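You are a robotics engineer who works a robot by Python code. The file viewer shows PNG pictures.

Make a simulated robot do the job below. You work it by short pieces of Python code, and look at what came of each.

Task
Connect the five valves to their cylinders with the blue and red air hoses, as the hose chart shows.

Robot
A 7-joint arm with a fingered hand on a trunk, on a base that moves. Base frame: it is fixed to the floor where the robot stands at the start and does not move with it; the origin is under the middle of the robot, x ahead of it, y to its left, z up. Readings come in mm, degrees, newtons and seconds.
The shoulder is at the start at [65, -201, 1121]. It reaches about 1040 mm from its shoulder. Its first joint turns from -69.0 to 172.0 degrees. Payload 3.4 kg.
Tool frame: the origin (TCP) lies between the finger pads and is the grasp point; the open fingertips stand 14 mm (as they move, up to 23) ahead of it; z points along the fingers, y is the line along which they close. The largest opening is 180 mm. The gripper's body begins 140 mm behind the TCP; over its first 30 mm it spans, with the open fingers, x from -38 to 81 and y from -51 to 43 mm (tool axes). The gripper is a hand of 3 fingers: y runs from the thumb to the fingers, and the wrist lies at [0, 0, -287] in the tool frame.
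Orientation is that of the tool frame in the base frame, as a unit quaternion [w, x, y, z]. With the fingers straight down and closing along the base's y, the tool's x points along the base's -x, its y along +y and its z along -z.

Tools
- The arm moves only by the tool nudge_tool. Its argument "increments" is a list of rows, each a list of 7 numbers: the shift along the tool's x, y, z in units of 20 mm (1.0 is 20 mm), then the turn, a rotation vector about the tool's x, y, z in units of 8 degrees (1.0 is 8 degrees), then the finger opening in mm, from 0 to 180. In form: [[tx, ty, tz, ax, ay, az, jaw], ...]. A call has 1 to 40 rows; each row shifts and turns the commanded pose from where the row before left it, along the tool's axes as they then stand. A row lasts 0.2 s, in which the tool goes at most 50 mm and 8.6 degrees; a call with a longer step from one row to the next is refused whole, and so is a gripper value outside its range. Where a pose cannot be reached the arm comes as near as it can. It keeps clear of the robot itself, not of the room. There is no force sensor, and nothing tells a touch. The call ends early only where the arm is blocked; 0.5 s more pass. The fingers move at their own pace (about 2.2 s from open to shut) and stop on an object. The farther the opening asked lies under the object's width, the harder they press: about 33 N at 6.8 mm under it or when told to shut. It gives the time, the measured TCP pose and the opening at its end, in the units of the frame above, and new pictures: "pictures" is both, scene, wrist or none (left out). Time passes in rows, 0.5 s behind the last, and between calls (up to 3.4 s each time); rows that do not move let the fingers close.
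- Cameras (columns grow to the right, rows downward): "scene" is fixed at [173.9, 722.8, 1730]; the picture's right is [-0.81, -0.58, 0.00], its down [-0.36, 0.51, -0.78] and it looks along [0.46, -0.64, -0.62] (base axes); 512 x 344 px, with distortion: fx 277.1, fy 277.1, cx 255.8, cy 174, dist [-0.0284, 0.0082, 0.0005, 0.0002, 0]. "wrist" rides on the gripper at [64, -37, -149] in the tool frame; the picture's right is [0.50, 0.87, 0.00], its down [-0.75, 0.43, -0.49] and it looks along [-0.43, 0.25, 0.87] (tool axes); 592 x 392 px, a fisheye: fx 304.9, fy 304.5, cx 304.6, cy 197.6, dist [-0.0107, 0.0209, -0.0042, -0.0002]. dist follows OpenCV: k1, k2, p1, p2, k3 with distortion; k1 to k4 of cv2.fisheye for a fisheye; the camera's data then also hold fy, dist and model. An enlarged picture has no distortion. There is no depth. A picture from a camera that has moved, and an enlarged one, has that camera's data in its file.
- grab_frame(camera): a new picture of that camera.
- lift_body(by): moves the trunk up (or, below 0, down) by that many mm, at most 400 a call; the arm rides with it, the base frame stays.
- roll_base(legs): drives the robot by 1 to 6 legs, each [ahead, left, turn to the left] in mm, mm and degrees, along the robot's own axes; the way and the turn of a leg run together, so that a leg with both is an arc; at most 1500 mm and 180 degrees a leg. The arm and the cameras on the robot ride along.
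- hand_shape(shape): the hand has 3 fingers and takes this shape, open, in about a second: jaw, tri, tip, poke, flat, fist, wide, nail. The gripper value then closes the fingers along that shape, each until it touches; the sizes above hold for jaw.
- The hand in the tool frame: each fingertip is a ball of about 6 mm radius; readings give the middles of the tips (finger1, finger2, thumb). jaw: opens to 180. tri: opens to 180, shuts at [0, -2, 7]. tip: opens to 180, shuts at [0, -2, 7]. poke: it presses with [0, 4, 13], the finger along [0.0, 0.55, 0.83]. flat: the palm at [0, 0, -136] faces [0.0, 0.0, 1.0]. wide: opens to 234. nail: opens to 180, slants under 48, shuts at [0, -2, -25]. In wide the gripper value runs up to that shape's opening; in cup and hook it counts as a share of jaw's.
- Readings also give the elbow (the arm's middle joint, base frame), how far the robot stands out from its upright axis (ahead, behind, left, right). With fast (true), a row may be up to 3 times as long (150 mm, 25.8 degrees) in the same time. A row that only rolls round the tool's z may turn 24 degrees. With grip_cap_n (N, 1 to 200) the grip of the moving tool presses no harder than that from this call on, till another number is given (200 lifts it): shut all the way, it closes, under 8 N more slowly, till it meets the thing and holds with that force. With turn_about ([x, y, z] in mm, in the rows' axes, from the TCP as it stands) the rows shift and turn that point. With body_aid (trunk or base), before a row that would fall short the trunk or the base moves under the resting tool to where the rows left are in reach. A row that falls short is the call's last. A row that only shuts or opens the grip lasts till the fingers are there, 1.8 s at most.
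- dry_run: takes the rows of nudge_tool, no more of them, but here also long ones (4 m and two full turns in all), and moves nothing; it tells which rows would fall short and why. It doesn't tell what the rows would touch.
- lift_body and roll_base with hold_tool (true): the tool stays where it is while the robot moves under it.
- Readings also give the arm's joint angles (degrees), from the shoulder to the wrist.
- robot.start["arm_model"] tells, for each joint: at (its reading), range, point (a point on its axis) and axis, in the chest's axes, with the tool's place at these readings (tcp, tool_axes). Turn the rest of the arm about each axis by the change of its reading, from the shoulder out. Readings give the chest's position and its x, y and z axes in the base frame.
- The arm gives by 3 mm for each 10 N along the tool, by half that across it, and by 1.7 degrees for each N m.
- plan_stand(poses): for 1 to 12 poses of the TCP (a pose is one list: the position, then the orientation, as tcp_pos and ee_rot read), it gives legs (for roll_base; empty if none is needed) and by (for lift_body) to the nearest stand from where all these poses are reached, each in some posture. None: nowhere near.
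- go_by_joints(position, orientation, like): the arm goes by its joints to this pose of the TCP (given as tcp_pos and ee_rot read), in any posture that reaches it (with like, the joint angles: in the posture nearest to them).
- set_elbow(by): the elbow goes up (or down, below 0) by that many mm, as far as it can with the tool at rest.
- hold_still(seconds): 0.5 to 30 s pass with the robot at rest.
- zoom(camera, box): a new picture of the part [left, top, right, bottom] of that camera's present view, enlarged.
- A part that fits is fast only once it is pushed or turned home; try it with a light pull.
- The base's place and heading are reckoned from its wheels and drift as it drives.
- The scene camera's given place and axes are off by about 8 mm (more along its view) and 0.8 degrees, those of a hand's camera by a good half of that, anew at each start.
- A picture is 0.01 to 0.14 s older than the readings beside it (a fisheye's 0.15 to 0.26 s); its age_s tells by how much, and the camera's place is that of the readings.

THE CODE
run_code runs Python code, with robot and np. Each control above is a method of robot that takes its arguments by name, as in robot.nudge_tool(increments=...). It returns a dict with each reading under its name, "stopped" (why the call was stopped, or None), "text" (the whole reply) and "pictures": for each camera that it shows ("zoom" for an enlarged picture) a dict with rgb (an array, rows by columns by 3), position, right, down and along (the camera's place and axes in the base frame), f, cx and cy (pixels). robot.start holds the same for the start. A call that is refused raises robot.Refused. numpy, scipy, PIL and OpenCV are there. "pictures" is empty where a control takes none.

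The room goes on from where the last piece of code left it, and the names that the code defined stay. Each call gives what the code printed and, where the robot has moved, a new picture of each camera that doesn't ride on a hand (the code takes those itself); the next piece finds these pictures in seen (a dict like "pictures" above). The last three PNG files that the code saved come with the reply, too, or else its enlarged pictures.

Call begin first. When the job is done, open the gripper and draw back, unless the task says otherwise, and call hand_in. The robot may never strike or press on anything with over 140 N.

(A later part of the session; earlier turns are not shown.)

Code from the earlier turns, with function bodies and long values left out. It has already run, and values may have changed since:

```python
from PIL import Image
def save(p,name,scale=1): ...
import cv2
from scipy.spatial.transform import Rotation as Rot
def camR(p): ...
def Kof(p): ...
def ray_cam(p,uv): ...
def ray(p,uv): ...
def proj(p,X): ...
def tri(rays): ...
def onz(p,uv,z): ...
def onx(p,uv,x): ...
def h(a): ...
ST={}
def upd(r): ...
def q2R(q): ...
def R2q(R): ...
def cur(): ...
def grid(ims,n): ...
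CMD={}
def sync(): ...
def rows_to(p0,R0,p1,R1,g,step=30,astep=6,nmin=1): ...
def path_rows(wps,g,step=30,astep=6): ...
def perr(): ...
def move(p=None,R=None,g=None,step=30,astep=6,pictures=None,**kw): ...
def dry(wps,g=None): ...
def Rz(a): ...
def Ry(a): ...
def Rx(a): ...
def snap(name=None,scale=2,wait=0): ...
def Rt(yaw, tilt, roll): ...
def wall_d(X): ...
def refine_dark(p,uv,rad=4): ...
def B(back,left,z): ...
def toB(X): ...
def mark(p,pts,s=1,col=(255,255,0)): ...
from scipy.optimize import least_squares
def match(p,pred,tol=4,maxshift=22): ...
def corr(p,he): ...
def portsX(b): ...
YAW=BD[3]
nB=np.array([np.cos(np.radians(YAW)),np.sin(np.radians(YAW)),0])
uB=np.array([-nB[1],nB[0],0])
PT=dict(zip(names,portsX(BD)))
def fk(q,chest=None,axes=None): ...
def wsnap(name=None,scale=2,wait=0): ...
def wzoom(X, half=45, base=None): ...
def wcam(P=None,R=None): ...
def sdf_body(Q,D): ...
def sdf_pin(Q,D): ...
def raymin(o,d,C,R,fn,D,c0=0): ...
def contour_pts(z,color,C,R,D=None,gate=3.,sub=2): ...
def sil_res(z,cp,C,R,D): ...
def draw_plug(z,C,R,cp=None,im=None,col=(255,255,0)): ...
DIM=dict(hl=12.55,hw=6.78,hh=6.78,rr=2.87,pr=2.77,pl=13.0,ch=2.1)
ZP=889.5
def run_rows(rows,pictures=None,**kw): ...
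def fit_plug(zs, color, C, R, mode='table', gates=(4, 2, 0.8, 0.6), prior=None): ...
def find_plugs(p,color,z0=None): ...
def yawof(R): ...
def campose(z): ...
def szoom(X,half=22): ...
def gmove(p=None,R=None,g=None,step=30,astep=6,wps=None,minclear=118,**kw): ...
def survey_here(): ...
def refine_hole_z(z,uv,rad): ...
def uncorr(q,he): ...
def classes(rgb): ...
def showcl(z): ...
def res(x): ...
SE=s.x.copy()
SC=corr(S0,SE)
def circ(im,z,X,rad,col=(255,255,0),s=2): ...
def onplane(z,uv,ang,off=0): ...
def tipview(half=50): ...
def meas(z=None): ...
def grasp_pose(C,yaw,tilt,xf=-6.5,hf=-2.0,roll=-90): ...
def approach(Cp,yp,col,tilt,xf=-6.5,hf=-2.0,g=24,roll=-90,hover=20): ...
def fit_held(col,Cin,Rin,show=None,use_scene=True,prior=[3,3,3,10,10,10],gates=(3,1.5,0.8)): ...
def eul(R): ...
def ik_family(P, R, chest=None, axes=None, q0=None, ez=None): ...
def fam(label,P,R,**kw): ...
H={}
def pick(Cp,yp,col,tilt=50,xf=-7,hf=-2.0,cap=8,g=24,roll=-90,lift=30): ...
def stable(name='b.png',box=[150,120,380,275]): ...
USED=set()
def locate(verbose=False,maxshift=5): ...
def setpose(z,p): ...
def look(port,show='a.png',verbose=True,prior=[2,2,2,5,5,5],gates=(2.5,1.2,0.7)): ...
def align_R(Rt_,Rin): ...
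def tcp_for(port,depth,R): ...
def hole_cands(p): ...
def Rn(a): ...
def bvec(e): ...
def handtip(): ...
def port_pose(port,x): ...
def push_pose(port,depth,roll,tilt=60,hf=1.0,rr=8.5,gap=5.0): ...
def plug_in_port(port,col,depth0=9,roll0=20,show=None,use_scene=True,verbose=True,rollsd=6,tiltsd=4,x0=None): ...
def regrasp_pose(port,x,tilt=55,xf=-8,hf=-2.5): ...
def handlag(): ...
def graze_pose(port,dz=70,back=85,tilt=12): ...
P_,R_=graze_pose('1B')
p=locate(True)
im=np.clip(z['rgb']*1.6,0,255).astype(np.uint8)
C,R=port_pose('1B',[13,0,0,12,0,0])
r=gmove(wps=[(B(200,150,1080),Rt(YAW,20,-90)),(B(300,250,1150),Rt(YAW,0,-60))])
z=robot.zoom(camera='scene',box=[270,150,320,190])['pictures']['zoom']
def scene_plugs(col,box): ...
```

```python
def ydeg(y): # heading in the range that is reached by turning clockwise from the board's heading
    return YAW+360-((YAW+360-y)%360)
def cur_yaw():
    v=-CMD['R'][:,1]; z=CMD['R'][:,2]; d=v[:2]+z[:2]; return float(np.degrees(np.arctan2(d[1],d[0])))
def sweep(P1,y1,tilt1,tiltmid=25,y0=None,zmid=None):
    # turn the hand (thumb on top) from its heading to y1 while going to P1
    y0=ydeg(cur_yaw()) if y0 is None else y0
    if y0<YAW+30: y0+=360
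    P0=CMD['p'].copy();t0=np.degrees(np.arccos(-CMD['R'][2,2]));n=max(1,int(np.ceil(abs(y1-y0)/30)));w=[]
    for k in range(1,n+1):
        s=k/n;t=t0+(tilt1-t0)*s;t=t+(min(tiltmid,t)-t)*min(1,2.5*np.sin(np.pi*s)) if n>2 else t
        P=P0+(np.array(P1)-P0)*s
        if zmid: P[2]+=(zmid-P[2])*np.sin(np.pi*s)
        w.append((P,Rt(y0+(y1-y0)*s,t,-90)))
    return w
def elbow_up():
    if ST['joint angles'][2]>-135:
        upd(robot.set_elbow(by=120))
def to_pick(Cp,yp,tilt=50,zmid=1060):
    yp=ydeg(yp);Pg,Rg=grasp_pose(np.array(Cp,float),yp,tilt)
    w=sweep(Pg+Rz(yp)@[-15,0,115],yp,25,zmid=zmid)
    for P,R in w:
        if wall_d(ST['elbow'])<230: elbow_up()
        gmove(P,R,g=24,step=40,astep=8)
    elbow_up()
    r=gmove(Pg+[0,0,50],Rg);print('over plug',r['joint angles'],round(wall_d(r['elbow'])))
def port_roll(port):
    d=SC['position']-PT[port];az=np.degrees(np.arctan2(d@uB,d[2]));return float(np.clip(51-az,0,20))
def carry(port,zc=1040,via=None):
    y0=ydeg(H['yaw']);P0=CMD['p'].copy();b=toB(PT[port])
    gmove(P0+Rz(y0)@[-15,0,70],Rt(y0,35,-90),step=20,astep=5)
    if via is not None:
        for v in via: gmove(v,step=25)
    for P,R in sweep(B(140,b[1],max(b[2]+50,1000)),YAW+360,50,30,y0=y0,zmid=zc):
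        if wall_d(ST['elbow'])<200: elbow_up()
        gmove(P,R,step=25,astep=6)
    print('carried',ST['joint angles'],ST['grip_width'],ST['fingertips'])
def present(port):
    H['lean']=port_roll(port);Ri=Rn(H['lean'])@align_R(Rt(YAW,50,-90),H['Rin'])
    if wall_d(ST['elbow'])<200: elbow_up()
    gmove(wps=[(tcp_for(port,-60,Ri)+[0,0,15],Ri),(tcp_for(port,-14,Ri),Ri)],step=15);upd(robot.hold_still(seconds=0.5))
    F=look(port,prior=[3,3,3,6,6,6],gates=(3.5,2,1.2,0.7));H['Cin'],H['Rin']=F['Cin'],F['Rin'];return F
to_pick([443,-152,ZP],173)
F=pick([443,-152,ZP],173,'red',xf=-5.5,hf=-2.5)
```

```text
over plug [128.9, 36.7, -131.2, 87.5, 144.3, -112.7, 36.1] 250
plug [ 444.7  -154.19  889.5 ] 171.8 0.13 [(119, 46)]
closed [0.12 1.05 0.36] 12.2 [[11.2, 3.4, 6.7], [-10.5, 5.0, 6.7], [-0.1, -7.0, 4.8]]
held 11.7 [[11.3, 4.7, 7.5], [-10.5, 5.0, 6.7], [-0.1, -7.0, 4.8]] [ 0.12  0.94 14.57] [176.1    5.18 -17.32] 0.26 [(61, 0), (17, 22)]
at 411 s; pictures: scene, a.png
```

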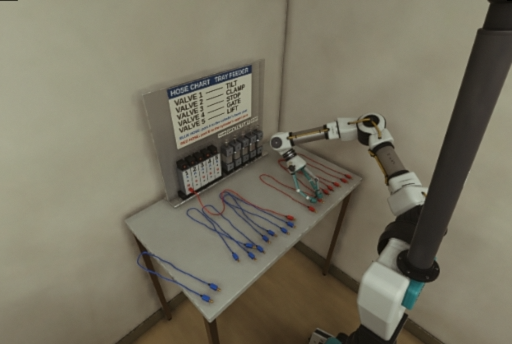

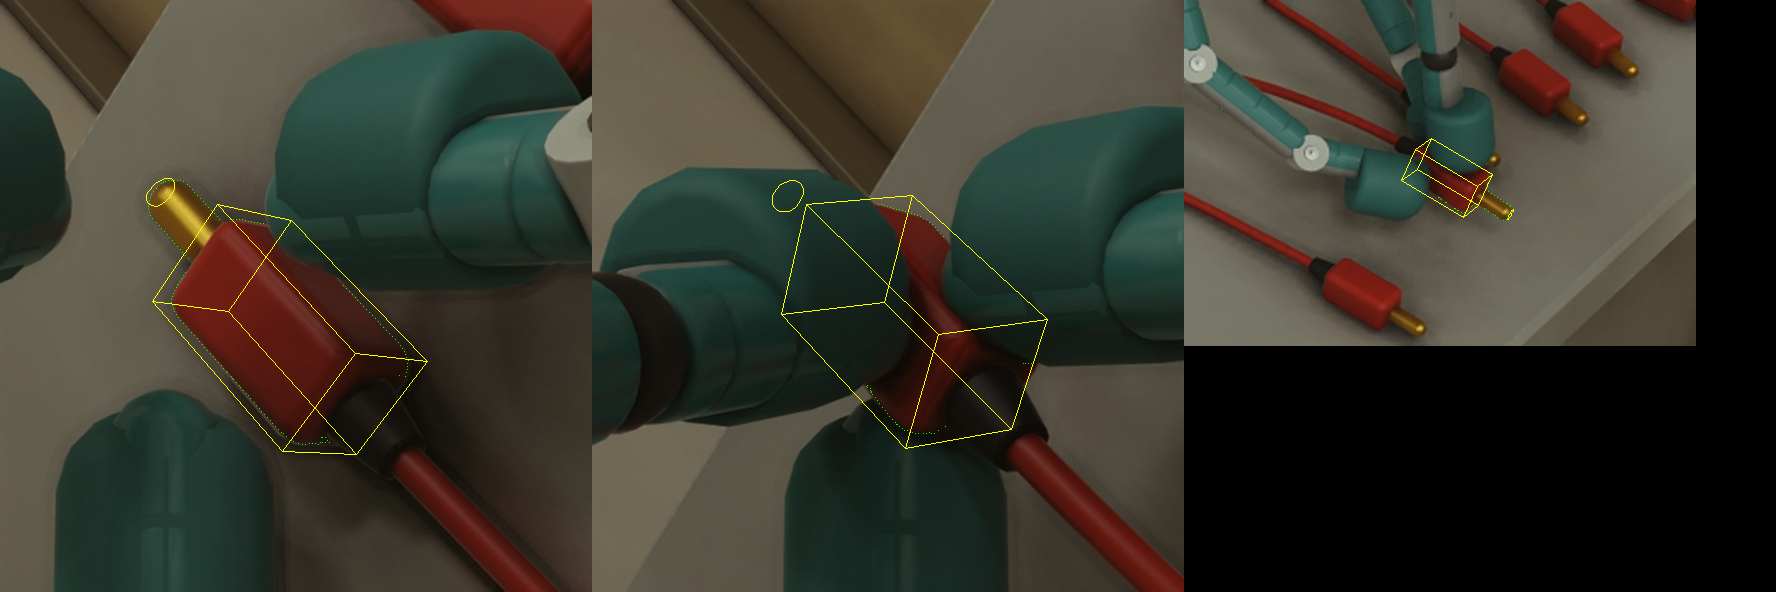

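```python
def fit_plug(zs,color,C,R,mode='table',gates=(4,2,0.8,0.6),prior=None):
    C0,R0=C.copy(),R.copy()
    sp=np.array(prior if prior is not None else ([20,20,0.4,1,1,30] if mode=='table' else [10,10,10,20,20,20]),float)
    for gate in gates:
        cps=[contour_pts(z,color,C,R,gate=gate,sub=3 if i==0 else 2) for i,z in enumerate(zs)]
        def res(x):
            R2=Rot.from_rotvec(np.radians(x[3:6])).as_matrix()@R;C2=C+x[:3]
            pr=np.r_[C2-C0,np.degrees(Rot.from_matrix(R0.T@R2).as_rotvec())]/sp
            return np.concatenate([sil_res(z,cp,C2,R2,DIM)/(0.25 if mode=='table' else 0.4) for z,cp in zip(zs,cps)]+[pr*3])
        s=least_squares(res,np.zeros(6),loss='soft_l1',max_nfev=20)
        C=C+s.x[:3];R=Rot.from_rotvec(np.radians(s.x[3:6])).as_matrix()@R
    rms=float(np.sqrt(np.mean(s.fun[:-6]**2))*(0.25 if mode=='table' else 0.4)) if len(s.fun)>6 else 9
    return C,R,cps,rms,[(len(c['body']),len(c['pin'])) for c in cps]
def nominal(tilt=50,pitch=4):
    return np.array([0,2.0,14.8]),Rt(0,tilt,-90).T@Ry(pitch)
def pick(Cp,yp,col,tilt=50,xf=-5.5,hf=-2.5,cap=8,g=24,roll=-90,lift=30):
    Cp,yp,Pg,Rg,off,im0=approach(np.array(Cp,float),yp,col,tilt,xf,hf,g,roll)
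    r=move(Pg-off+[0,0,5],Rg,step=8);z=tipview();e=meas(z)[0]-(Pg+[0,0,5]);off=off+0.6*e
    r=move(Pg-off+[0,0,1.5],Rg,step=3)
    rows=rows_to(CMD['p'],CMD['R'],Pg-off,Rg,17,nmin=1)+[[0,0,0,0,0,0,5]]*4
    r=run_rows(rows,grip_cap_n=cap);z1=tipview();print('closed',meas(z1)[0]-Pg,r['grip_width'],r['fingertips'])
    r=move(CMD['p']+[0,0,lift],step=6)
    Cin,Rin=nominal(tilt)
    F=fit_held(col,Cin,Rin,use_scene=False,prior=[1.5,1.5,1.5,2,4,3]);print('held',r['grip_width'],r['fingertips'],F['Cin'],eul(F['R']),round(F['rms'],2),F['n'])
    H.update(col=col,Cin=F['Cin'],Rin=F['Rin'],tilt=tilt,roll=roll,yaw=yp)
    Image.fromarray(np.hstack([im0,F['ims'][0],cv2.resize(szoom(F['C'],18)['rgb'],(876,592))[:,140:740]])).save('a.png')
    return F
def present(port):
    H['lean']=port_roll(port);Ri=Rn(H['lean'])@align_R(Rt(YAW,50,-90),H['Rin'])
    if wall_d(ST['elbow'])<200: elbow_up()
    gmove(wps=[(tcp_for(port,-60,Ri)+[0,0,15],Ri),(tcp_for(port,-14,Ri),Ri)],step=15);upd(robot.hold_still(seconds=0.5))
    F=look(port,prior=[3,3,3,2,4,3],gates=(3.5,2,1.2,0.7));H['Cin'],H['Rin']=F['Cin'],F['Rin'];return F
Cin,Rin=nominal();F=fit_held('red',Cin,Rin,use_scene=False,prior=[1.5,1.5,1.5,2,4,3]);print(F['Cin'],eul(F['R']),F['rms']);H['Cin'],H['Rin']=F['Cin'],F['Rin']
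port='2B';carry(port);stable('b.png');F=present(port)
```

```text
[ 0.01  2.56 15.43] [169.33  10.98  -0.46] 0.24783319743313986
carried [129.2, 18.8, -119.4, 115.0, 55.1, -68.5, -72.2] 10.6 [[11.3, 4.7, 7.5], [-10.6, 5.1, 7.7], [-0.6, -7.8, 5.9]]
holes ['2A', '3A', '3B', '4B'] [ 0.19 -0.98 -0.54  0.03 -0.03  0.04] 0.06210761618218412
tip in/left/up [-12.77   0.62   0.32] ang left/up [1.11 1.48] Cin [-0.49  2.18 16.7 ] 0.25 [(45, 0), (10, 21)] holes 4
at 426 s; pictures: scene, b.png, a.png
```

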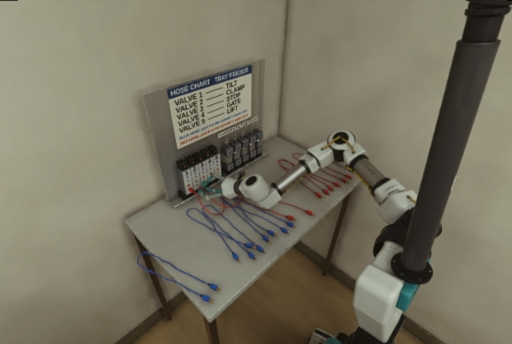

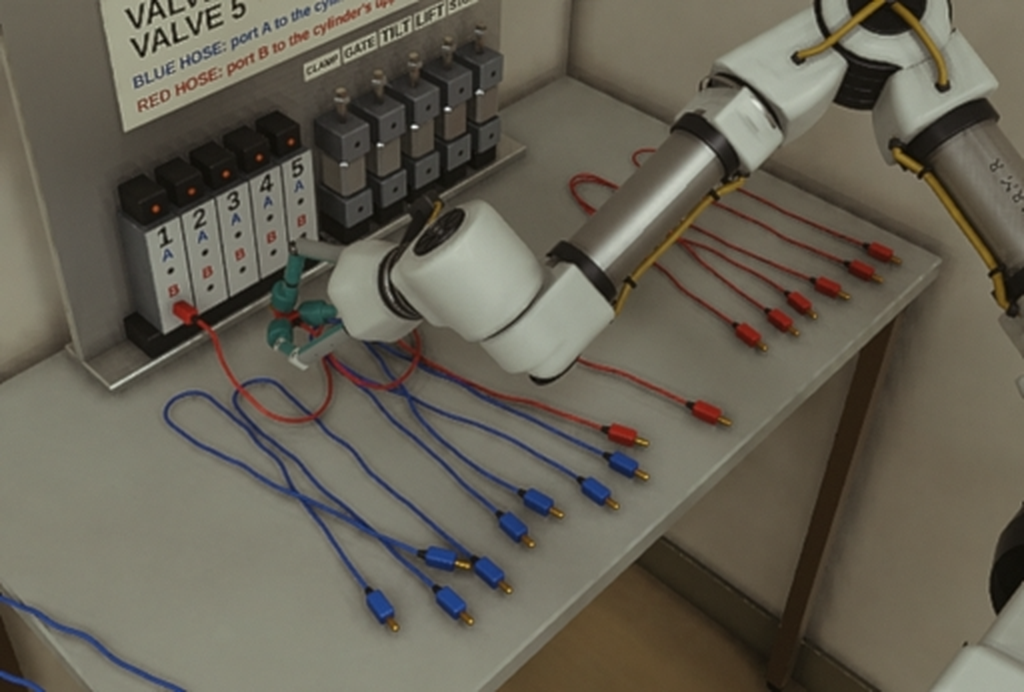

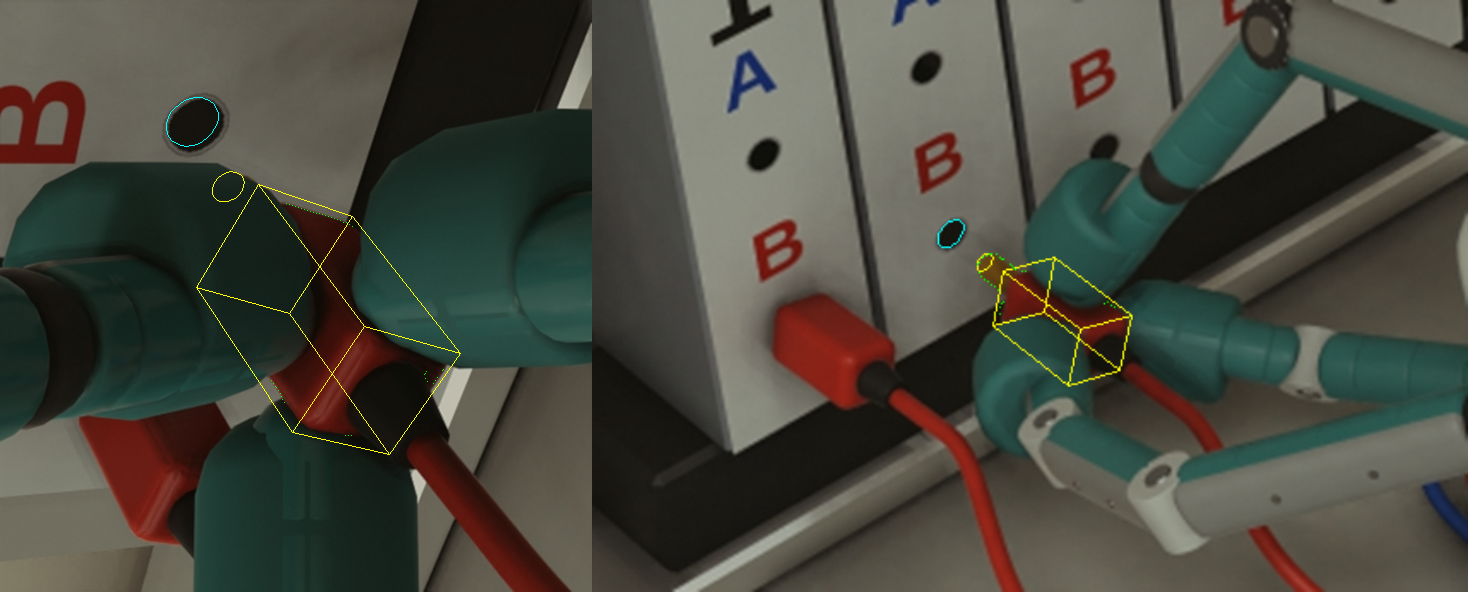

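```python
def handtip():
    p=locate();P,R=campose(p);tip=P+R@(H['Cin']+H['Rin'][:,0]*(DIM['hl']+DIM['pl']));e=tip-PT[H['port']];return np.array([e@nB,e@uB,e[2]]),toB(CMD['p'])-toB(P)
def inmask(): return classes(tipview()['rgb'])[H['col']][190:450,250:470]
def enter(port,F):
    H['port']=port
    # square the plug up if it is tilted
    if np.abs(F['ang']).max()>2:
        Rn_=align_R(F['Rt'],H['Rin'])@F['Rt'].T;Rn_=Rot.from_rotvec(0.7*Rot.from_matrix(Rn_).as_rotvec()).as_matrix()
        tipin=H['Cin']+H['Rin'][:,0]*(DIM['hl']+DIM['pl']);R2=Rn_@CMD['R']
        move(CMD['p']+CMD['R']@tipin-R2@tipin,R2,astep=3)
    move(CMD['p']+bvec(np.array([-5,0,0])-F['eb']),step=5);upd(robot.hold_still(seconds=0.5))
    F=look(port,prior=[1.5,1.5,1.5,2,3,2],show=None);H['Cin']=(H['Cin']+F['Cin'])/2;H['Rin']=Rot.from_matrix([H['Rin'],F['Rin']]).mean().as_matrix()
    for k in range(6):
        e,lag=handtip()
        if e[0]>-3.2 and np.hypot(e[1],e[2])<0.55: break
        move(CMD['p']+bvec([np.clip(-2.3-e[0],-1,1.5),-0.75*e[1],-0.75*e[2]]));upd(robot.hold_still(seconds=0.5))
    print('mouth',e,k);m0=inmask();lag0=lag[0];ims=[F['ims']]
    for k in range(8):
        move(CMD['p']+bvec([2.2,-0.6*e[1],-0.6*(e[2]-(0.4 if e[0]>3 else 0))]));e,lag=handtip();ch=int((inmask()^m0).sum());print('  hand',e,'lag',round(lag[0]-lag0,1),'chg',ch)
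        if e[0]>7.8 or ch>5000 or lag[0]-lag0<-4.5: break
    C,R=campose(locate());Rp=R@H['Rin'];H['proll']=float(np.degrees(np.arctan2(-Rp[:,2]@uB,Rp[2,2])))
    G=plug_in_port(port,H['col'],min(e[0],7.5),H['proll'],show='a.png');return G
G=enter(port,F)
```

```text
holes ['2A', '3A', '3B', '4B'] [ 0.02 -0.09 -0.91  0.02  0.01 -0.03] 0.03542929661756395
tip in/left/up [-4.56  0.11  0.05] ang left/up [2.   1.66] Cin [-0.42  1.89 16.63] 0.18 [(35, 0), (8, 22)] holes 4
mouth [-1.78  0.06  0.09] 3
  hand [-1.15 -0.17 -0.13] lag -1.6 chg 540
  hand [ 1.7  -0.68 -0.06] lag -0.9 chg 491
  hand [3.56 0.03 0.27] lag -1.2 chg 1484
  hand [ 4.01 -0.04  0.36] lag -3.0 chg 1854
  hand [6.27 0.2  1.04] lag -2.9 chg 2992
  hand [7.33 0.18 0.9 ] lag -4.1 chg 3412
  hand [ 8.69  0.64 -0.19] lag -4.9 chg 4945
2B depth 6.9 roll 18 pitch -3.5 yaw 0.5 rms 0.28 [41, 6] holes 4
at 435 s; pictures: scene, a.png
```

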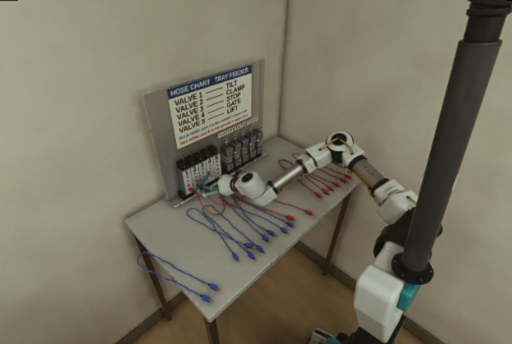

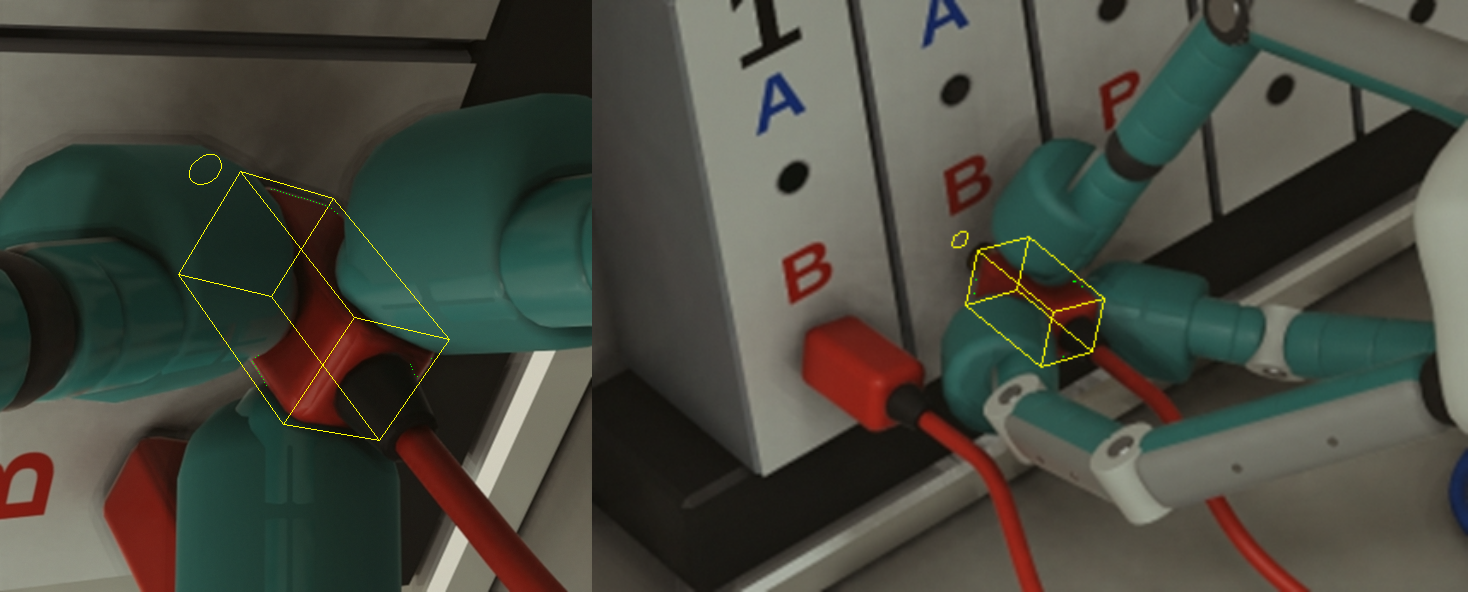

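```python
def let_go(unload=0):
    if unload: move(CMD['p']+bvec([-unload,0,0]))
    run_rows([[0,0,0,0,0,0,3]],grip_cap_n=5);run_rows([[0,0,0,0,0,0,23]]*2)
def regrip(port,G,tilt=58,cap=28):
    col=H['col'];G=plug_in_port(port,col,G['x'][0],G['x'][3]);x=G['x']
    if x[0]<3.6 or G['n'][0]<50: raise RuntimeError('plug not seen in port')
    xx=x.copy();xx[3]=H['lean'] if abs(x[3]-H['lean'])<12 else x[3]
    Pg,Rg=regrasp_pose(port,xx,tilt=tilt);off=G['P']-CMD['p']
    move(Pg-off,Rg,g=24,step=3,astep=4)
    for k in range(2):
        e=campose(locate())[0]-Pg
        if np.linalg.norm(e)>0.8: move(CMD['p']-0.8*e)
    r=run_rows([[0,0,0,0,0,0,3]]*4,grip_cap_n=15);r=run_rows([[0,0,0,0,0,0,3]]*2,grip_cap_n=cap);print('regrip',r['grip_width'],r['fingertips'])
    G=plug_in_port(port,col,x[0],x[3]);H['lag0']=(toB(CMD['p'])-toB(G['P']))[0];H['hand0']=toB(G['P'])[0]+G['x'][0];H['proll']=x[3]
    return G
def push_home(port,G,maxlag=11.5,n=14):
    col=H['col'];home=0;last=None
    for k in range(n):
        x=G['x'];L=30-x[0];lag=H['lag0']-(toB(CMD['p'])-toB(G['P']))[0]
        fw=0 if (k==0 and np.hypot(x[4],x[5])>3) else (2.2 if lag<4 else 1.5 if lag<maxlag else 0)
        c=np.array([fw,np.radians(x[5])*L*0.6,-np.radians(x[4])*L*0.6]);c[1:]=np.clip(c[1:],-1.3,1.3)
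        move(CMD['p']+bvec(c));upd(robot.hold_still(seconds=0.6));G=plug_in_port(port,col,min(x[0]+1.5,12),H['proll'],verbose=False);x=G['x']
        lag=H['lag0']-(toB(CMD['p'])-toB(G['P']))[0];hd=H['hand0']-toB(G['P'])[0]
        print('  depth %.1f pitch %.1f yaw %.1f | hand %.1f lag %.1f'%(x[0],x[4],x[5],hd,lag),G['n'],G['p']['nh'])
        if x[0]>11.8 and hd>13: home+=1
        if home>=2 and lag>7: break
        if hd>19: print('slipping');break
    H['lag']=lag;return G
def finish(port,G):
    col=H['col'];move(CMD['p']+bvec([-H['lag'],0,0]),step=4);h0=handlag()[1][0]
    move(CMD['p']+bvec([-4,0,0]),step=2);upd(robot.hold_still(seconds=0.5));l,h1=handlag();print('pull: hand gave %.1f, lag %.1f'%(h1[0]-h0,l[0]-H['lag0']))
    move(CMD['p']+bvec([3.5,0,0]));let_go()
    move(CMD['p']+bvec([-5,0,1]),g=25);move(CMD['p']+bvec([-11,0,13]),step=6);upd(robot.hold_still(seconds=1))
    G=plug_in_port(port,col,12.5,H['proll'],show='a.png',tiltsd=1.0);USED.add(port);return G
let_go(3);G=regrip(port,G);G=push_home(port,G);Image.fromarray(np.hstack(G['ims'])).save('b.png')
if G['x'][0]>11.8: G=finish(port,G)
```

```text
2B depth 5.9 roll 17 pitch -2.7 yaw -1.7 rms 0.32 [174, 28] holes 4
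regrip 14.6 [[10.8, 4.5, 6.1], [-9.8, 5.3, 5.7], [-0.1, -8.2, 5.1]]
2B depth 6.3 roll 16 pitch -3.2 yaw -1.9 rms 0.27 [52, 9] holes 5
  depth 6.7 pitch -4.0 yaw -2.6 | hand 6.6 lag -0.3 [45, 7] 4
  depth 6.7 pitch -2.6 yaw -1.9 | hand 6.8 lag 1.7 [49, 9] 5
  depth 5.9 pitch -0.6 yaw -1.1 | hand 7.8 lag 2.9 [44, 8] 4
  depth 7.3 pitch -2.0 yaw -2.7 | hand 8.4 lag 4.4 [46, 7] 4
  depth 7.6 pitch -1.4 yaw -1.9 | hand 9.4 lag 5.0 [45, 7] 5
  depth 8.3 pitch -1.5 yaw -2.4 | hand 9.8 lag 6.1 [54, 10] 5
  depth 8.5 pitch 0.8 yaw -1.3 | hand 10.8 lag 6.6 [60, 14] 5
  depth 11.9 pitch 0.4 yaw -1.0 | hand 14.0 lag 4.9 [54, 14] 4
  depth 12.2 pitch 1.2 yaw -0.9 | hand 14.5 lag 5.8 [51, 17] 4
  depth 12.9 pitch -2.6 yaw -3.5 | hand 14.9 lag 7.0 [48, 12] 5
  depth 12.9 pitch -2.2 yaw -3.8 | hand 15.6 lag 7.8 [54, 12] 4
pull: hand gave 1.4, lag 1.4
2B depth 12.0 roll 16 pitch 0.9 yaw 1.7 rms 0.18 [112, 32] holes 5
at 464 s; pictures: scene, b.png, a.png
```

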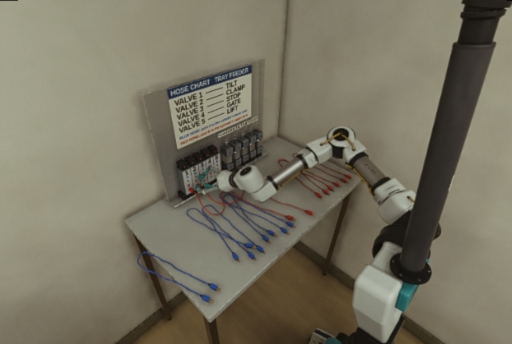

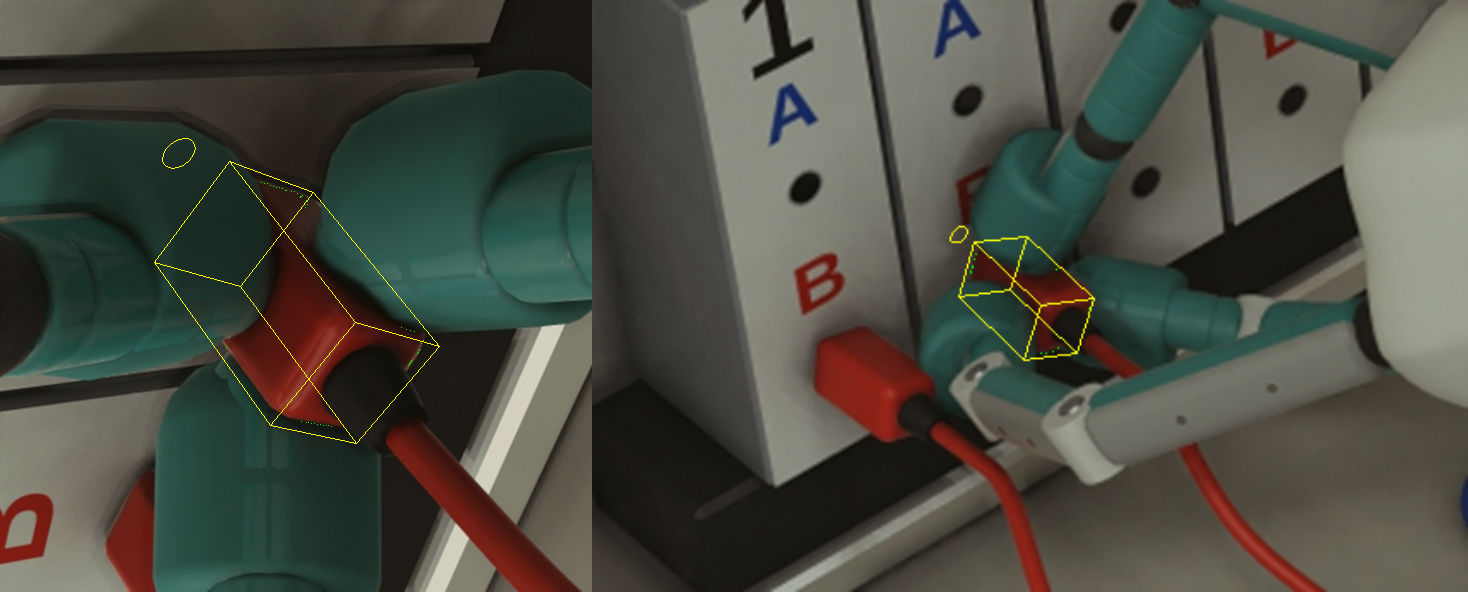

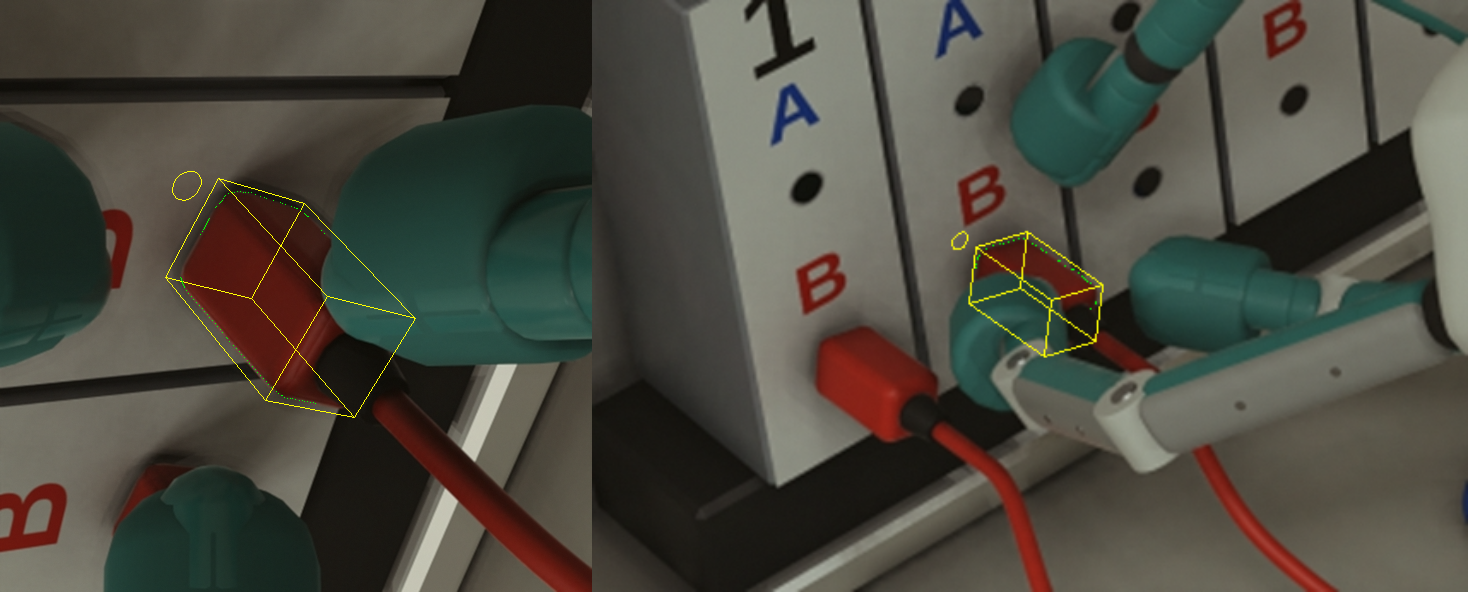

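```python
LOG={}
def held_ok():
    t=np.array(ST['fingertips']);return 16<t[0,0]-t[1,0]<27 and inmask().sum()>3500
def retreat():
    b=toB(CMD['p']);gmove(CMD['p']+bvec([-45,0,45]),step=15);gmove(B(150,b[1],max(b[2]+70,1050)),Rt(YAW,35,-90))
def seat(port,F):
    if F['n'][1][1]<8 or np.hypot(*F['eb'][1:])>6: raise RuntimeError('poor view of the pin')
    G=enter(port,F)
    if G['x'][0]<4.5: raise RuntimeError('not entered')
    let_go(2.5);G=regrip(port,G);G=push_home(port,G)
    if G['x'][0]<11.3: Image.fromarray(np.hstack(G['ims'])).save('a.png');raise RuntimeError('not home')
    G=finish(port,G);LOG[port]=G['x'];return G
def overview(name='b.png'):
    z=robot.zoom(camera='scene',box=[150,125,370,285])['pictures']['zoom'];save(z,name,2)
def do_end(Cp,yp,col,port,via=None,zc=1040,tilt=50):
    to_pick(Cp,yp,tilt);F=pick(Cp,yp,col,tilt=tilt);im1=np.array(Image.open('a.png'))
    if not held_ok(): raise RuntimeError('not held')
    carry(port,zc,via)
    if not held_ok(): overview();raise RuntimeError('lost')
    F=present(port);G=seat(port,F);retreat()
    a=np.hstack([im1[:,600:1184],F['ims'][1][:,150:700],G['ims'][0],G['ims'][1][:,150:700]]);Image.fromarray(cv2.resize(a,None,fx=0.6,fy=0.6,interpolation=cv2.INTER_AREA)).save('a.png')
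def park(left=330):
    gmove(B(260,left,1120),Rt(YAW,10,-90),step=40,astep=8)
retreat()
do_end([445.5,-247.5,ZP],162,'red','3B');park();overview()
```

```text
over plug [130.8, 39.1, -143.3, 73.7, 145.1, -115.1, 26.5] 230
plug [ 445.88 -249.61  889.5 ] 159.9 0.12 [(131, 47)]
closed [ 1.   -1.39 -1.23] 17.3 [[11.1, 4.5, 6.1], [-11.6, 3.8, 5.4], [0.0, -9.4, 5.2]]
held 17.1 [[9.6, 5.4, 6.5], [-12.0, 5.0, 6.6], [0.0, -8.1, 4.0]] [-1.12  1.96 14.18] [157.68   3.65  -0.01] 0.21 [(79, 0)]
carried [125.1, 25.0, -118.9, 117.7, 50.7, -69.4, -74.2] 16.8 [[10.2, 5.0, 5.6], [-11.1, 4.9, 5.9], [0.4, -8.3, 5.5]]
holes ['1A', '3A', '4A', '4B', '5B'] [ 0.31 -1.08  0.39 -0.02  0.04 -0.02] 0.06014290112817643
tip in/left/up [-13.14  -1.23  -0.56] ang left/up [-0.91 -0.46] Cin [-1.55  2.1  15.04] 0.22 [(53, 0), (9, 20)] holes 5
holes ['1A', '3A', '4A', '4B', '5B'] [-0.49 -0.7   0.24 -0.01 -0.04  0.03] 0.04201736040345222
tip in/left/up [-4.53  1.19 -0.01] ang left/up [-0.55  0.73] Cin [-1.56  2.28 15.03] 0.25 [(53, 0), (8, 21)] holes 5
mouth [-1.85  0.45 -0.05] 5
  hand [-1.01  0.18 -0.03] lag -1.3 chg 651
  hand [ 2.37 -0.34 -0.15] lag -0.2 chg 579
  hand [ 3.32  0.12 -0.56] lag -1.4 chg 1320
  hand [5.17 0.87 0.07] lag -1.7 chg 4644
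  hand [5.57 0.87 0.78] lag -3.6 chg 4498
  hand [6.99 0.45 1.38] lag -4.3 chg 5822
3B depth 5.6 roll 16 pitch 1.0 yaw -1.7 rms 0.17 [58, 4] holes 5
3B depth 5.1 roll 14 pitch 0.5 yaw 1.9 rms 0.27 [187, 28] holes 5
regrip 12.5 [[10.7, 5.1, 5.7], [-8.7, 4.1, 7.3], [0.5, -5.7, 4.0]]
3B depth 5.9 roll 16 pitch -3.6 yaw 3.9 rms 0.25 [37, 6] holes 5
  depth 6.3 pitch -4.0 yaw 0.1 | hand 6.0 lag -0.0 [34, 6] 4
  depth 5.7 pitch 0.0 yaw -1.1 | hand 6.9 lag 1.3 [42, 8] 4
  depth 6.3 pitch 0.1 yaw -1.6 | hand 7.7 lag 2.7 [37, 7] 5
  depth 6.5 pitch -0.0 yaw -1.0 | hand 8.4 lag 4.1 [40, 9] 5
  depth 6.7 pitch 1.0 yaw -0.6 | hand 8.7 lag 5.3 [40, 7] 5
  depth 8.0 pitch -0.8 yaw -2.2 | hand 9.6 lag 5.9 [43, 6] 5
  depth 8.6 pitch 1.2 yaw -0.3 | hand 10.2 lag 6.9 [40, 14] 5
  depth 11.9 pitch -1.3 yaw 0.8 | hand 13.6 lag 4.9 [45, 12] 5
  depth 12.8 pitch -0.8 yaw -1.4 | hand 14.5 lag 5.5 [45, 8] 6
  depth 13.0 pitch -1.0 yaw -3.2 | hand 15.0 lag 6.5 [39, 11] 5
  depth 13.0 pitch -2.2 yaw -3.2 | hand 15.5 lag 7.6 [42, 10] 6
pull: hand gave 1.5, lag 1.7
3B depth 12.3 roll 13 pitch 0.9 yaw 1.0 rms 0.2 [109, 33] holes 6
at 551 s; pictures: scene, a.png, b.png
```

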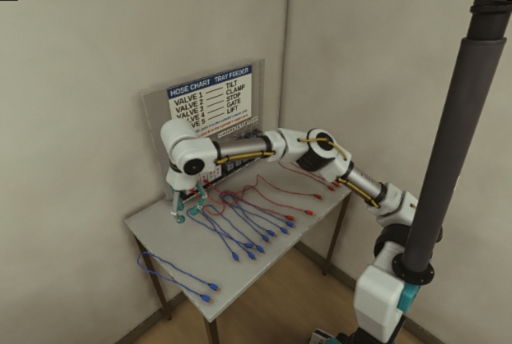

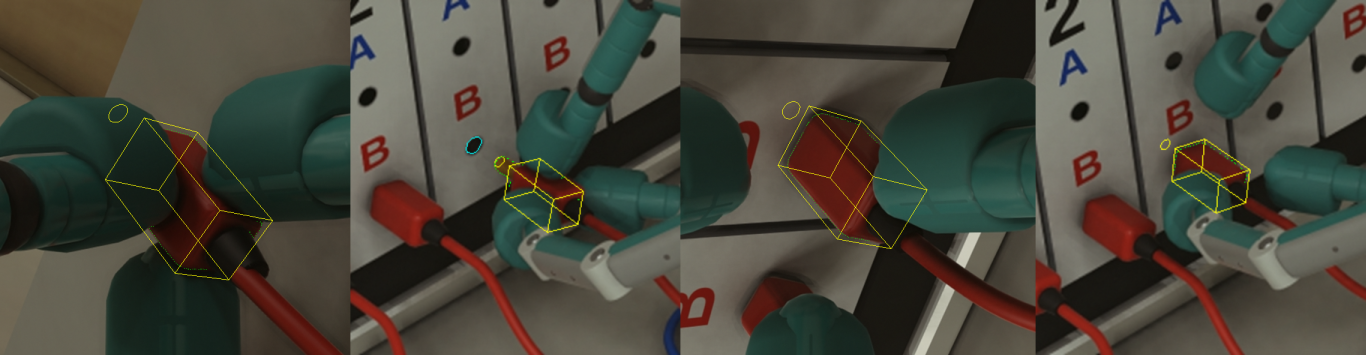

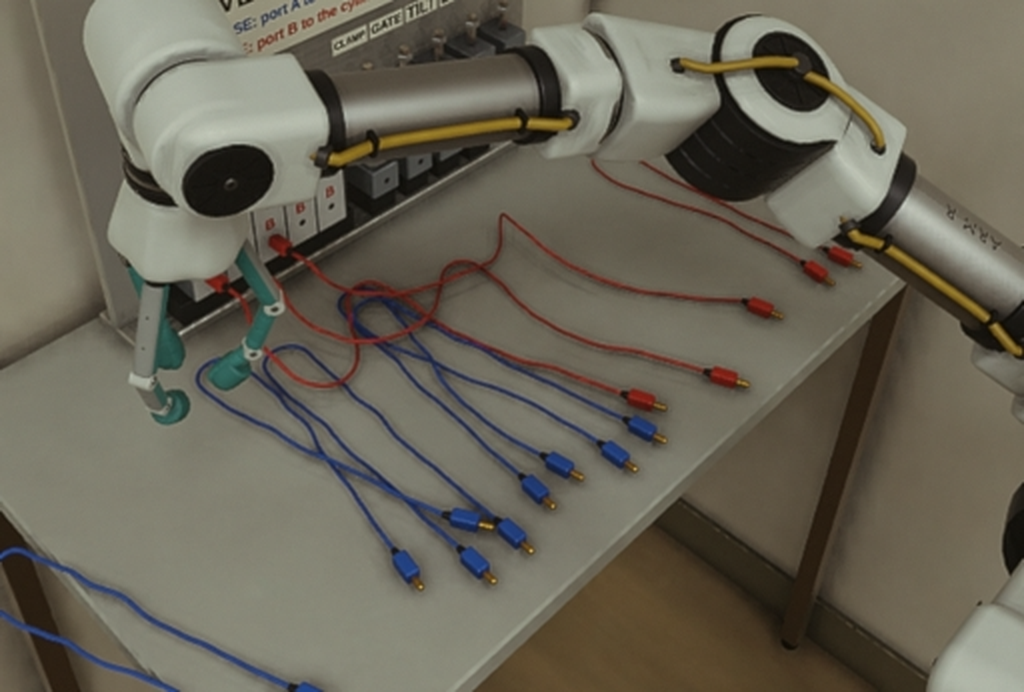

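```python
def park():
    gmove(wps=[(B(300,100,1130),Rt(YAW,10,-90)),(B(420,60,1250),Rt(YAW,0,-90))],step=40,astep=8)
park();print(ST['chest position'],ST['chest axes'][2])
r=upd(robot.lift_body(by=120));sync();print(r['text'])
overview()
for C,y in (([425,-327,ZP],177),([401,-419,ZP],177),([406,-376,ZP],177)):
    fam(C,*grasp_pose(np.array(C),y,50),q0=[110,10,-95,60,150,-100,70])
for k in ('STOPl','STOPu'):
    fam(k,*grasp_pose(PT[k]-nB*45,YAW,50),q0=[120,30,-110,100,50,-60,-70])
for c,y in scene_plugs('red',[275,160,365,225]): print(c,round(y))
```

```text
[97.7, 201.3, 1120.8] [0.1521, -0.0285, 0.988]
clock: 555.6
tcp_pos: [486.9, 116.5, 1367.9]
ee_rot: [0.001, -0.648, 0.762, -0.001]
grip_width: 27.5
shape: jaw
fingertips: [[16.0, 10.2, 6.2], [-16.1, 8.9, 6.9], [0.1, -18.3, 7.6]]
joint angles: [132.4, 22.1, -76.1, 89.7, 130.8, -115.1, -98.5]
elbow: [301.8, -150.2, 1487.8]
trunk travel left (down, up): [-349.0, 193.0]
robot x, y, heading: [53.2, 211.4, -9.3]
stands out: [519.0, 278.0, 266.0, 398.0]
chest position: [64.6, 206.5, 1243.4]
chest axes: [[0.9856, -0.1641, -0.0397], [0.1643, 0.9864, 0.0028], [0.0387, -0.0093, 0.9992]]
[425, -327, 889.5] [(-145, 268, 1263, -106, 0), (-135, 251, 1250, -109, 3), (-125, 237, 1235, -113, 6)]
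[401, -419, 889.5] [(-145, 261, 1218, -109, -15), (-135, 248, 1213, -111, -12), (-125, 239, 1205, -114, -10)]
[406, -376, 889.5] [(-145, 251, 1252, -106, -5), (-135, 236, 1241, -110, -2), (-125, 224, 1227, -113, 0)]
STOPl [(-145, 176, 1299, -21, -81), (-135, 164, 1275, -25, -92), (-125, 157, 1251, -28, -101), (-115, 152, 1229, -32, -107), (-105, 150, 1207, -35, -113), (-95, 150, 1185, -38, -118), (-85, 152, 1163, -41, -123), (-75, 157, 1140, -45, -128), (-65, 164, 1115, -48, -133), (-55, 176, 1089, -51, -138), (-45, 192, 1062, -55, -144)]
STOPu [(-145, 171, 1343, -25, -99), (-135, 159, 1317, -30, -106), (-125, 151, 1292, -34, -112), (-115, 146, 1268, -38, -117), (-105, 144, 1246, -41, -121), (-95, 143, 1223, -45, -124), (-85, 145, 1201, -48, -128), (-75, 149, 1177, -52, -132), (-65, 156, 1153, -55, -136), (-55, 167, 1126, -59, -140), (-45, 183, 1098, -63, -145)]
[ 400.85 -419.49  889.5 ] 179
[ 406.34 -376.1   889.5 ] 178
[ 425.72 -326.82  889.5 ] -180
[ 437.93 -286.32  889.5 ] 167
[ 461.92 -196.92  889.5 ] -172
[447.33 -82.76 889.5 ] -163
[499.31  -8.12 889.5 ] -165
at 556 s; pictures: scene, b.png
```

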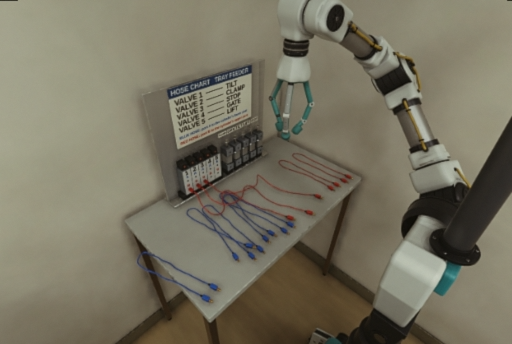

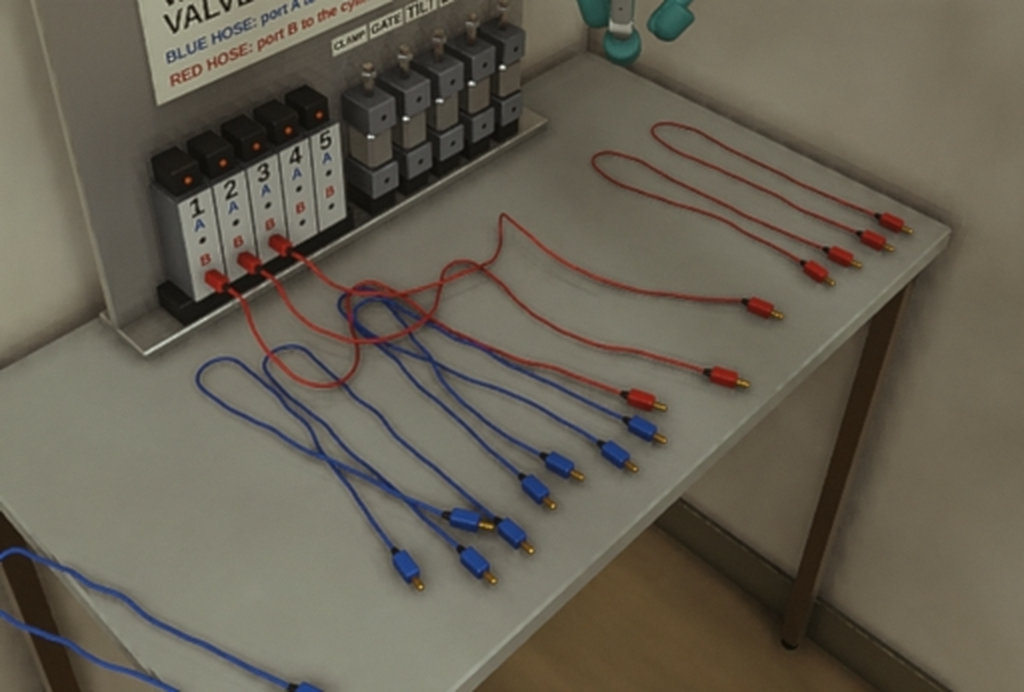

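```python
def park():
    gmove(wps=[(B(300,100,1130),Rt(YAW,10,-90)),(B(400,80,1330),Rt(YAW,0,-90))],step=40,astep=8)
gmove(B(330,40,1120),Rt(YAW,5,-90),step=40)
do_end([426.5,-329,ZP],175,'red','4B');park();overview()
```

```text
over plug [102.9, 38.6, -132.7, 59.4, 123.3, -114.2, 7.1] 238
plug [ 427.61 -331.26  889.5 ] 174.5 0.1 [(95, 45)]
closed [-0.57  0.8  -0.03] 17.4 [[10.6, 4.1, 5.7], [-11.2, 3.6, 5.6], [-0.2, -8.2, 3.9]]
held 17.4 [[10.6, 4.1, 5.7], [-11.2, 3.6, 5.6], [-0.2, -8.2, 3.9]] [-0.53  0.84 14.1 ] [173.06   4.    -0.19] 0.21 [(67, 0)]
carried [109.6, 27.9, -126.4, 113.1, 36.0, -63.0, -71.0] 15.3 [[10.6, 4.1, 5.7], [-11.2, 3.6, 5.6], [0.0, -7.5, 4.5]]
holes ['1A', '2A', '4A', '5A', '5B'] [ 0.3  -0.63 -0.54 -0.01  0.    0.  ] 0.031972892471294
tip in/left/up [-12.8   -2.06  -3.27] ang left/up [-0.78 -3.87] Cin [-1.17  2.36 16.41] 0.24 [(52, 0), (8, 19)] holes 5
holes ['1A', '2A', '4A', '5A', '5B'] [ 0.06  0.16 -0.42 -0.03 -0.   -0.03] 0.016695326220649998
tip in/left/up [-4.92  0.67  0.76] ang left/up [-0.08 -0.65] Cin [-1.13  2.31 15.92] 0.25 [(46, 0), (8, 19)] holes 5
mouth [-2.85  0.49 -0.21] 1
  hand [-2.44  0.5   0.02] lag -1.8 chg 739
  hand [0.79 0.06 0.9 ] lag -0.7 chg 998
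  hand [ 2.67 -0.59 -0.07] lag -1.1 chg 1806
  hand [ 3.14 -0.32 -0.4 ] lag -2.8 chg 1688
  hand [6.02 0.52 1.09] lag -2.1 chg 2958
  hand [7.42 0.32 1.03] lag -2.9 chg 3455
  hand [8.37 0.54 0.69] lag -4.1 chg 4959
4B depth 7.0 roll 15 pitch 0.8 yaw -2.8 rms 0.22 [53, 6] holes 5
4B depth 5.9 roll 14 pitch 0.4 yaw -0.2 rms 0.29 [186, 22] holes 5
regrip 13.2 [[11.6, 5.0, 6.3], [-9.1, 4.1, 5.7], [0.0, -6.8, 5.1]]
4B depth 7.0 roll 13 pitch -2.6 yaw -2.0 rms 0.22 [45, 11] holes 4
  depth 6.4 pitch -0.7 yaw -0.9 | hand 7.3 lag -0.3 [47, 10] 5
  depth 6.8 pitch -2.6 yaw -2.9 | hand 7.4 lag 1.7 [54, 9] 5
  depth 7.0 pitch -2.2 yaw -1.3 | hand 8.1 lag 3.3 [44, 6] 5
  depth 7.2 pitch -1.5 yaw -1.3 | hand 8.8 lag 4.7 [36, 9] 5
  depth 8.0 pitch -1.6 yaw -1.9 | hand 9.7 lag 5.4 [44, 7] 5
  depth 8.6 pitch -1.2 yaw -2.2 | hand 10.4 lag 6.2 [42, 7] 5
  depth 8.8 pitch -0.4 yaw -1.5 | hand 11.2 lag 6.9 [41, 8] 5
  depth 12.0 pitch -0.5 yaw -1.9 | hand 14.2 lag 5.3 [44, 10] 5
  depth 12.4 pitch -1.6 yaw -1.7 | hand 14.7 lag 6.3 [43, 9] 5
  depth 12.5 pitch 2.7 yaw 0.4 | hand 15.4 lag 7.1 [40, 16] 6
pull: hand gave 1.0, lag 2.1
4B depth 12.2 roll 13 pitch 1.1 yaw 1.5 rms 0.22 [98, 32] holes 5
at 644 s; pictures: scene, a.png, b.png
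```

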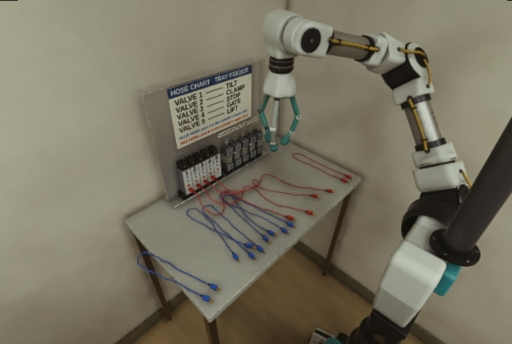

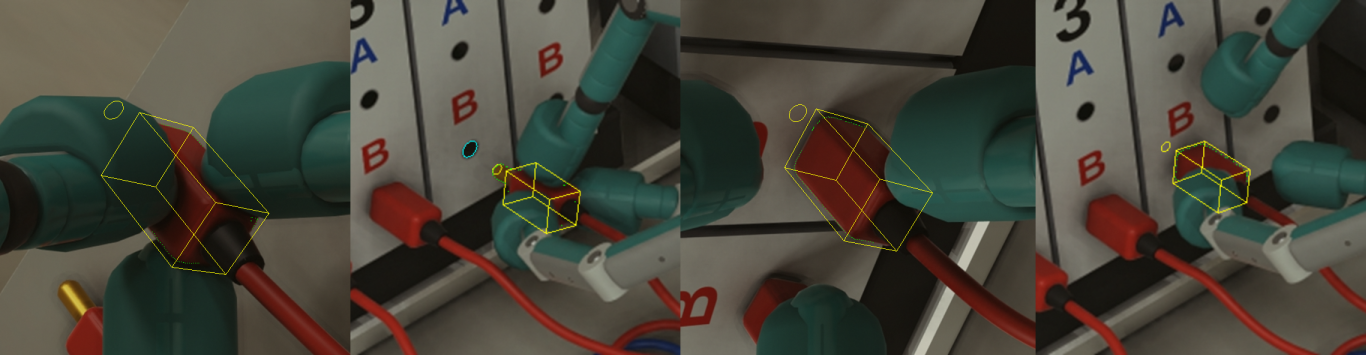

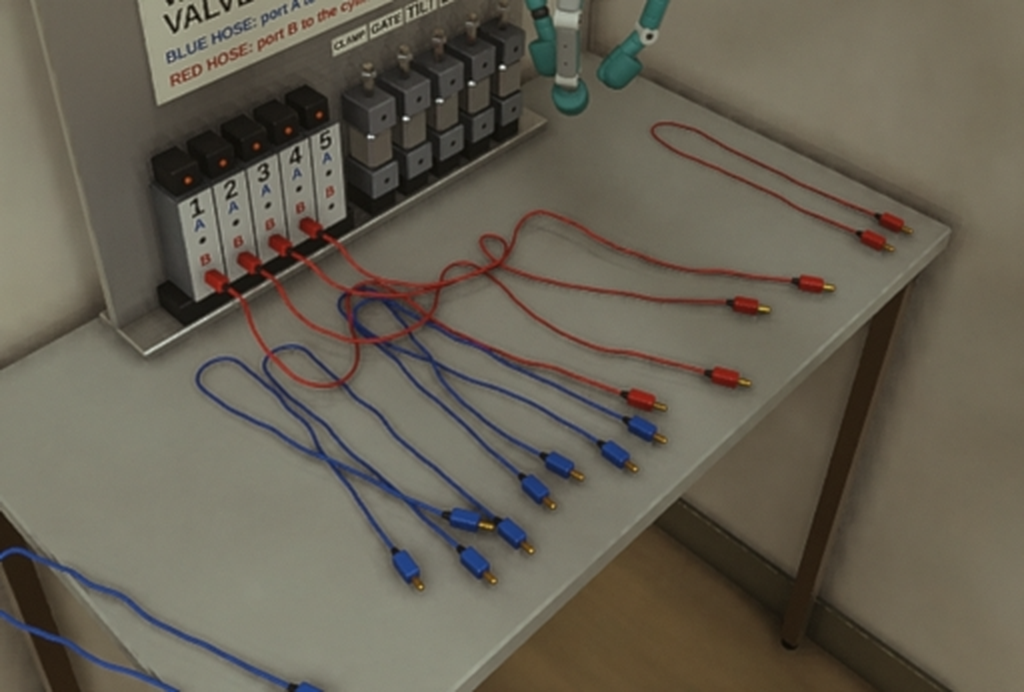

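```python
RMAX=wall_d([53.2,211.4]);print(RMAX,ST['stands out'])
z=corr(robot.zoom(camera='scene',box=[290,225,350,290])['pictures']['zoom'],SE);save(z,'a.png');ZW=z
def gmove(p=None,R=None,g=None,step=30,astep=6,wps=None,margin=18,**kw):
    if wps is None: wps=[(CMD['p'] if p is None else p, CMD['R'] if R is None else R)]
    if g is None:g=CMD['g']
    rows=path_rows(wps,g,step,astep); r=None
    while rows:
        d=RMAX-ST['stands out'][3];ez=ST['elbow'][2]
        n=int(np.clip(min((d-margin)/35,(ez-1020)/25),1,12))
        r=run_rows(rows[:n],**kw);rows=rows[n:]
        d2=RMAX-ST['stands out'][3]
        if d2<margin+8 and d2<d-1.5: raise RuntimeError('near wall %s %.0f'%(ST['elbow'],d2))
        if ST['elbow'][2]<1030 and ST['elbow'][2]<ez-1.5: raise RuntimeError('elbow low %s'%(ST['elbow'],))
    return r
gmove(B(330,40,1120),Rt(YAW,5,-90),step=40)
to_pick([415,-330,ZP+30],176);print(ST['stands out'],ST['joint angles'])
Pg,Rg=grasp_pose(np.array([402,-421,ZP]),176,50)
for s in (0.4,0.7,0.85,1):
    P0=CMD['p'];gmove(P0+(Pg+[0,0,45]-P0)*s,Rg,step=10);print(RMAX-ST['stands out'][3],ST['joint angles'])
```

```text
662.0979745826365 [542.0, 278.0, 266.0, 375.0]
over plug [108.6, 41.0, -134.9, 65.4, 124.1, -115.4, 8.7] 227
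[733.0, 279.0, 265.0, 535.0] [108.6, 41.0, -134.9, 65.4, 124.1, -115.4, 8.7]
90.09797458263654 [104.9, 41.2, -134.4, 58.8, 120.4, -115.7, 2.6]
51.09797458263654 [102.0, 39.5, -138.2, 50.0, 120.0, -114.4, -5.8]
38.09797458263654 [99.6, 38.8, -137.5, 45.4, 118.7, -114.8, -9.0]
36.09797458263654 [99.3, 38.7, -137.5, 44.9, 118.4, -114.8, -9.4]
at 674 s; pictures: scene, a.png
```

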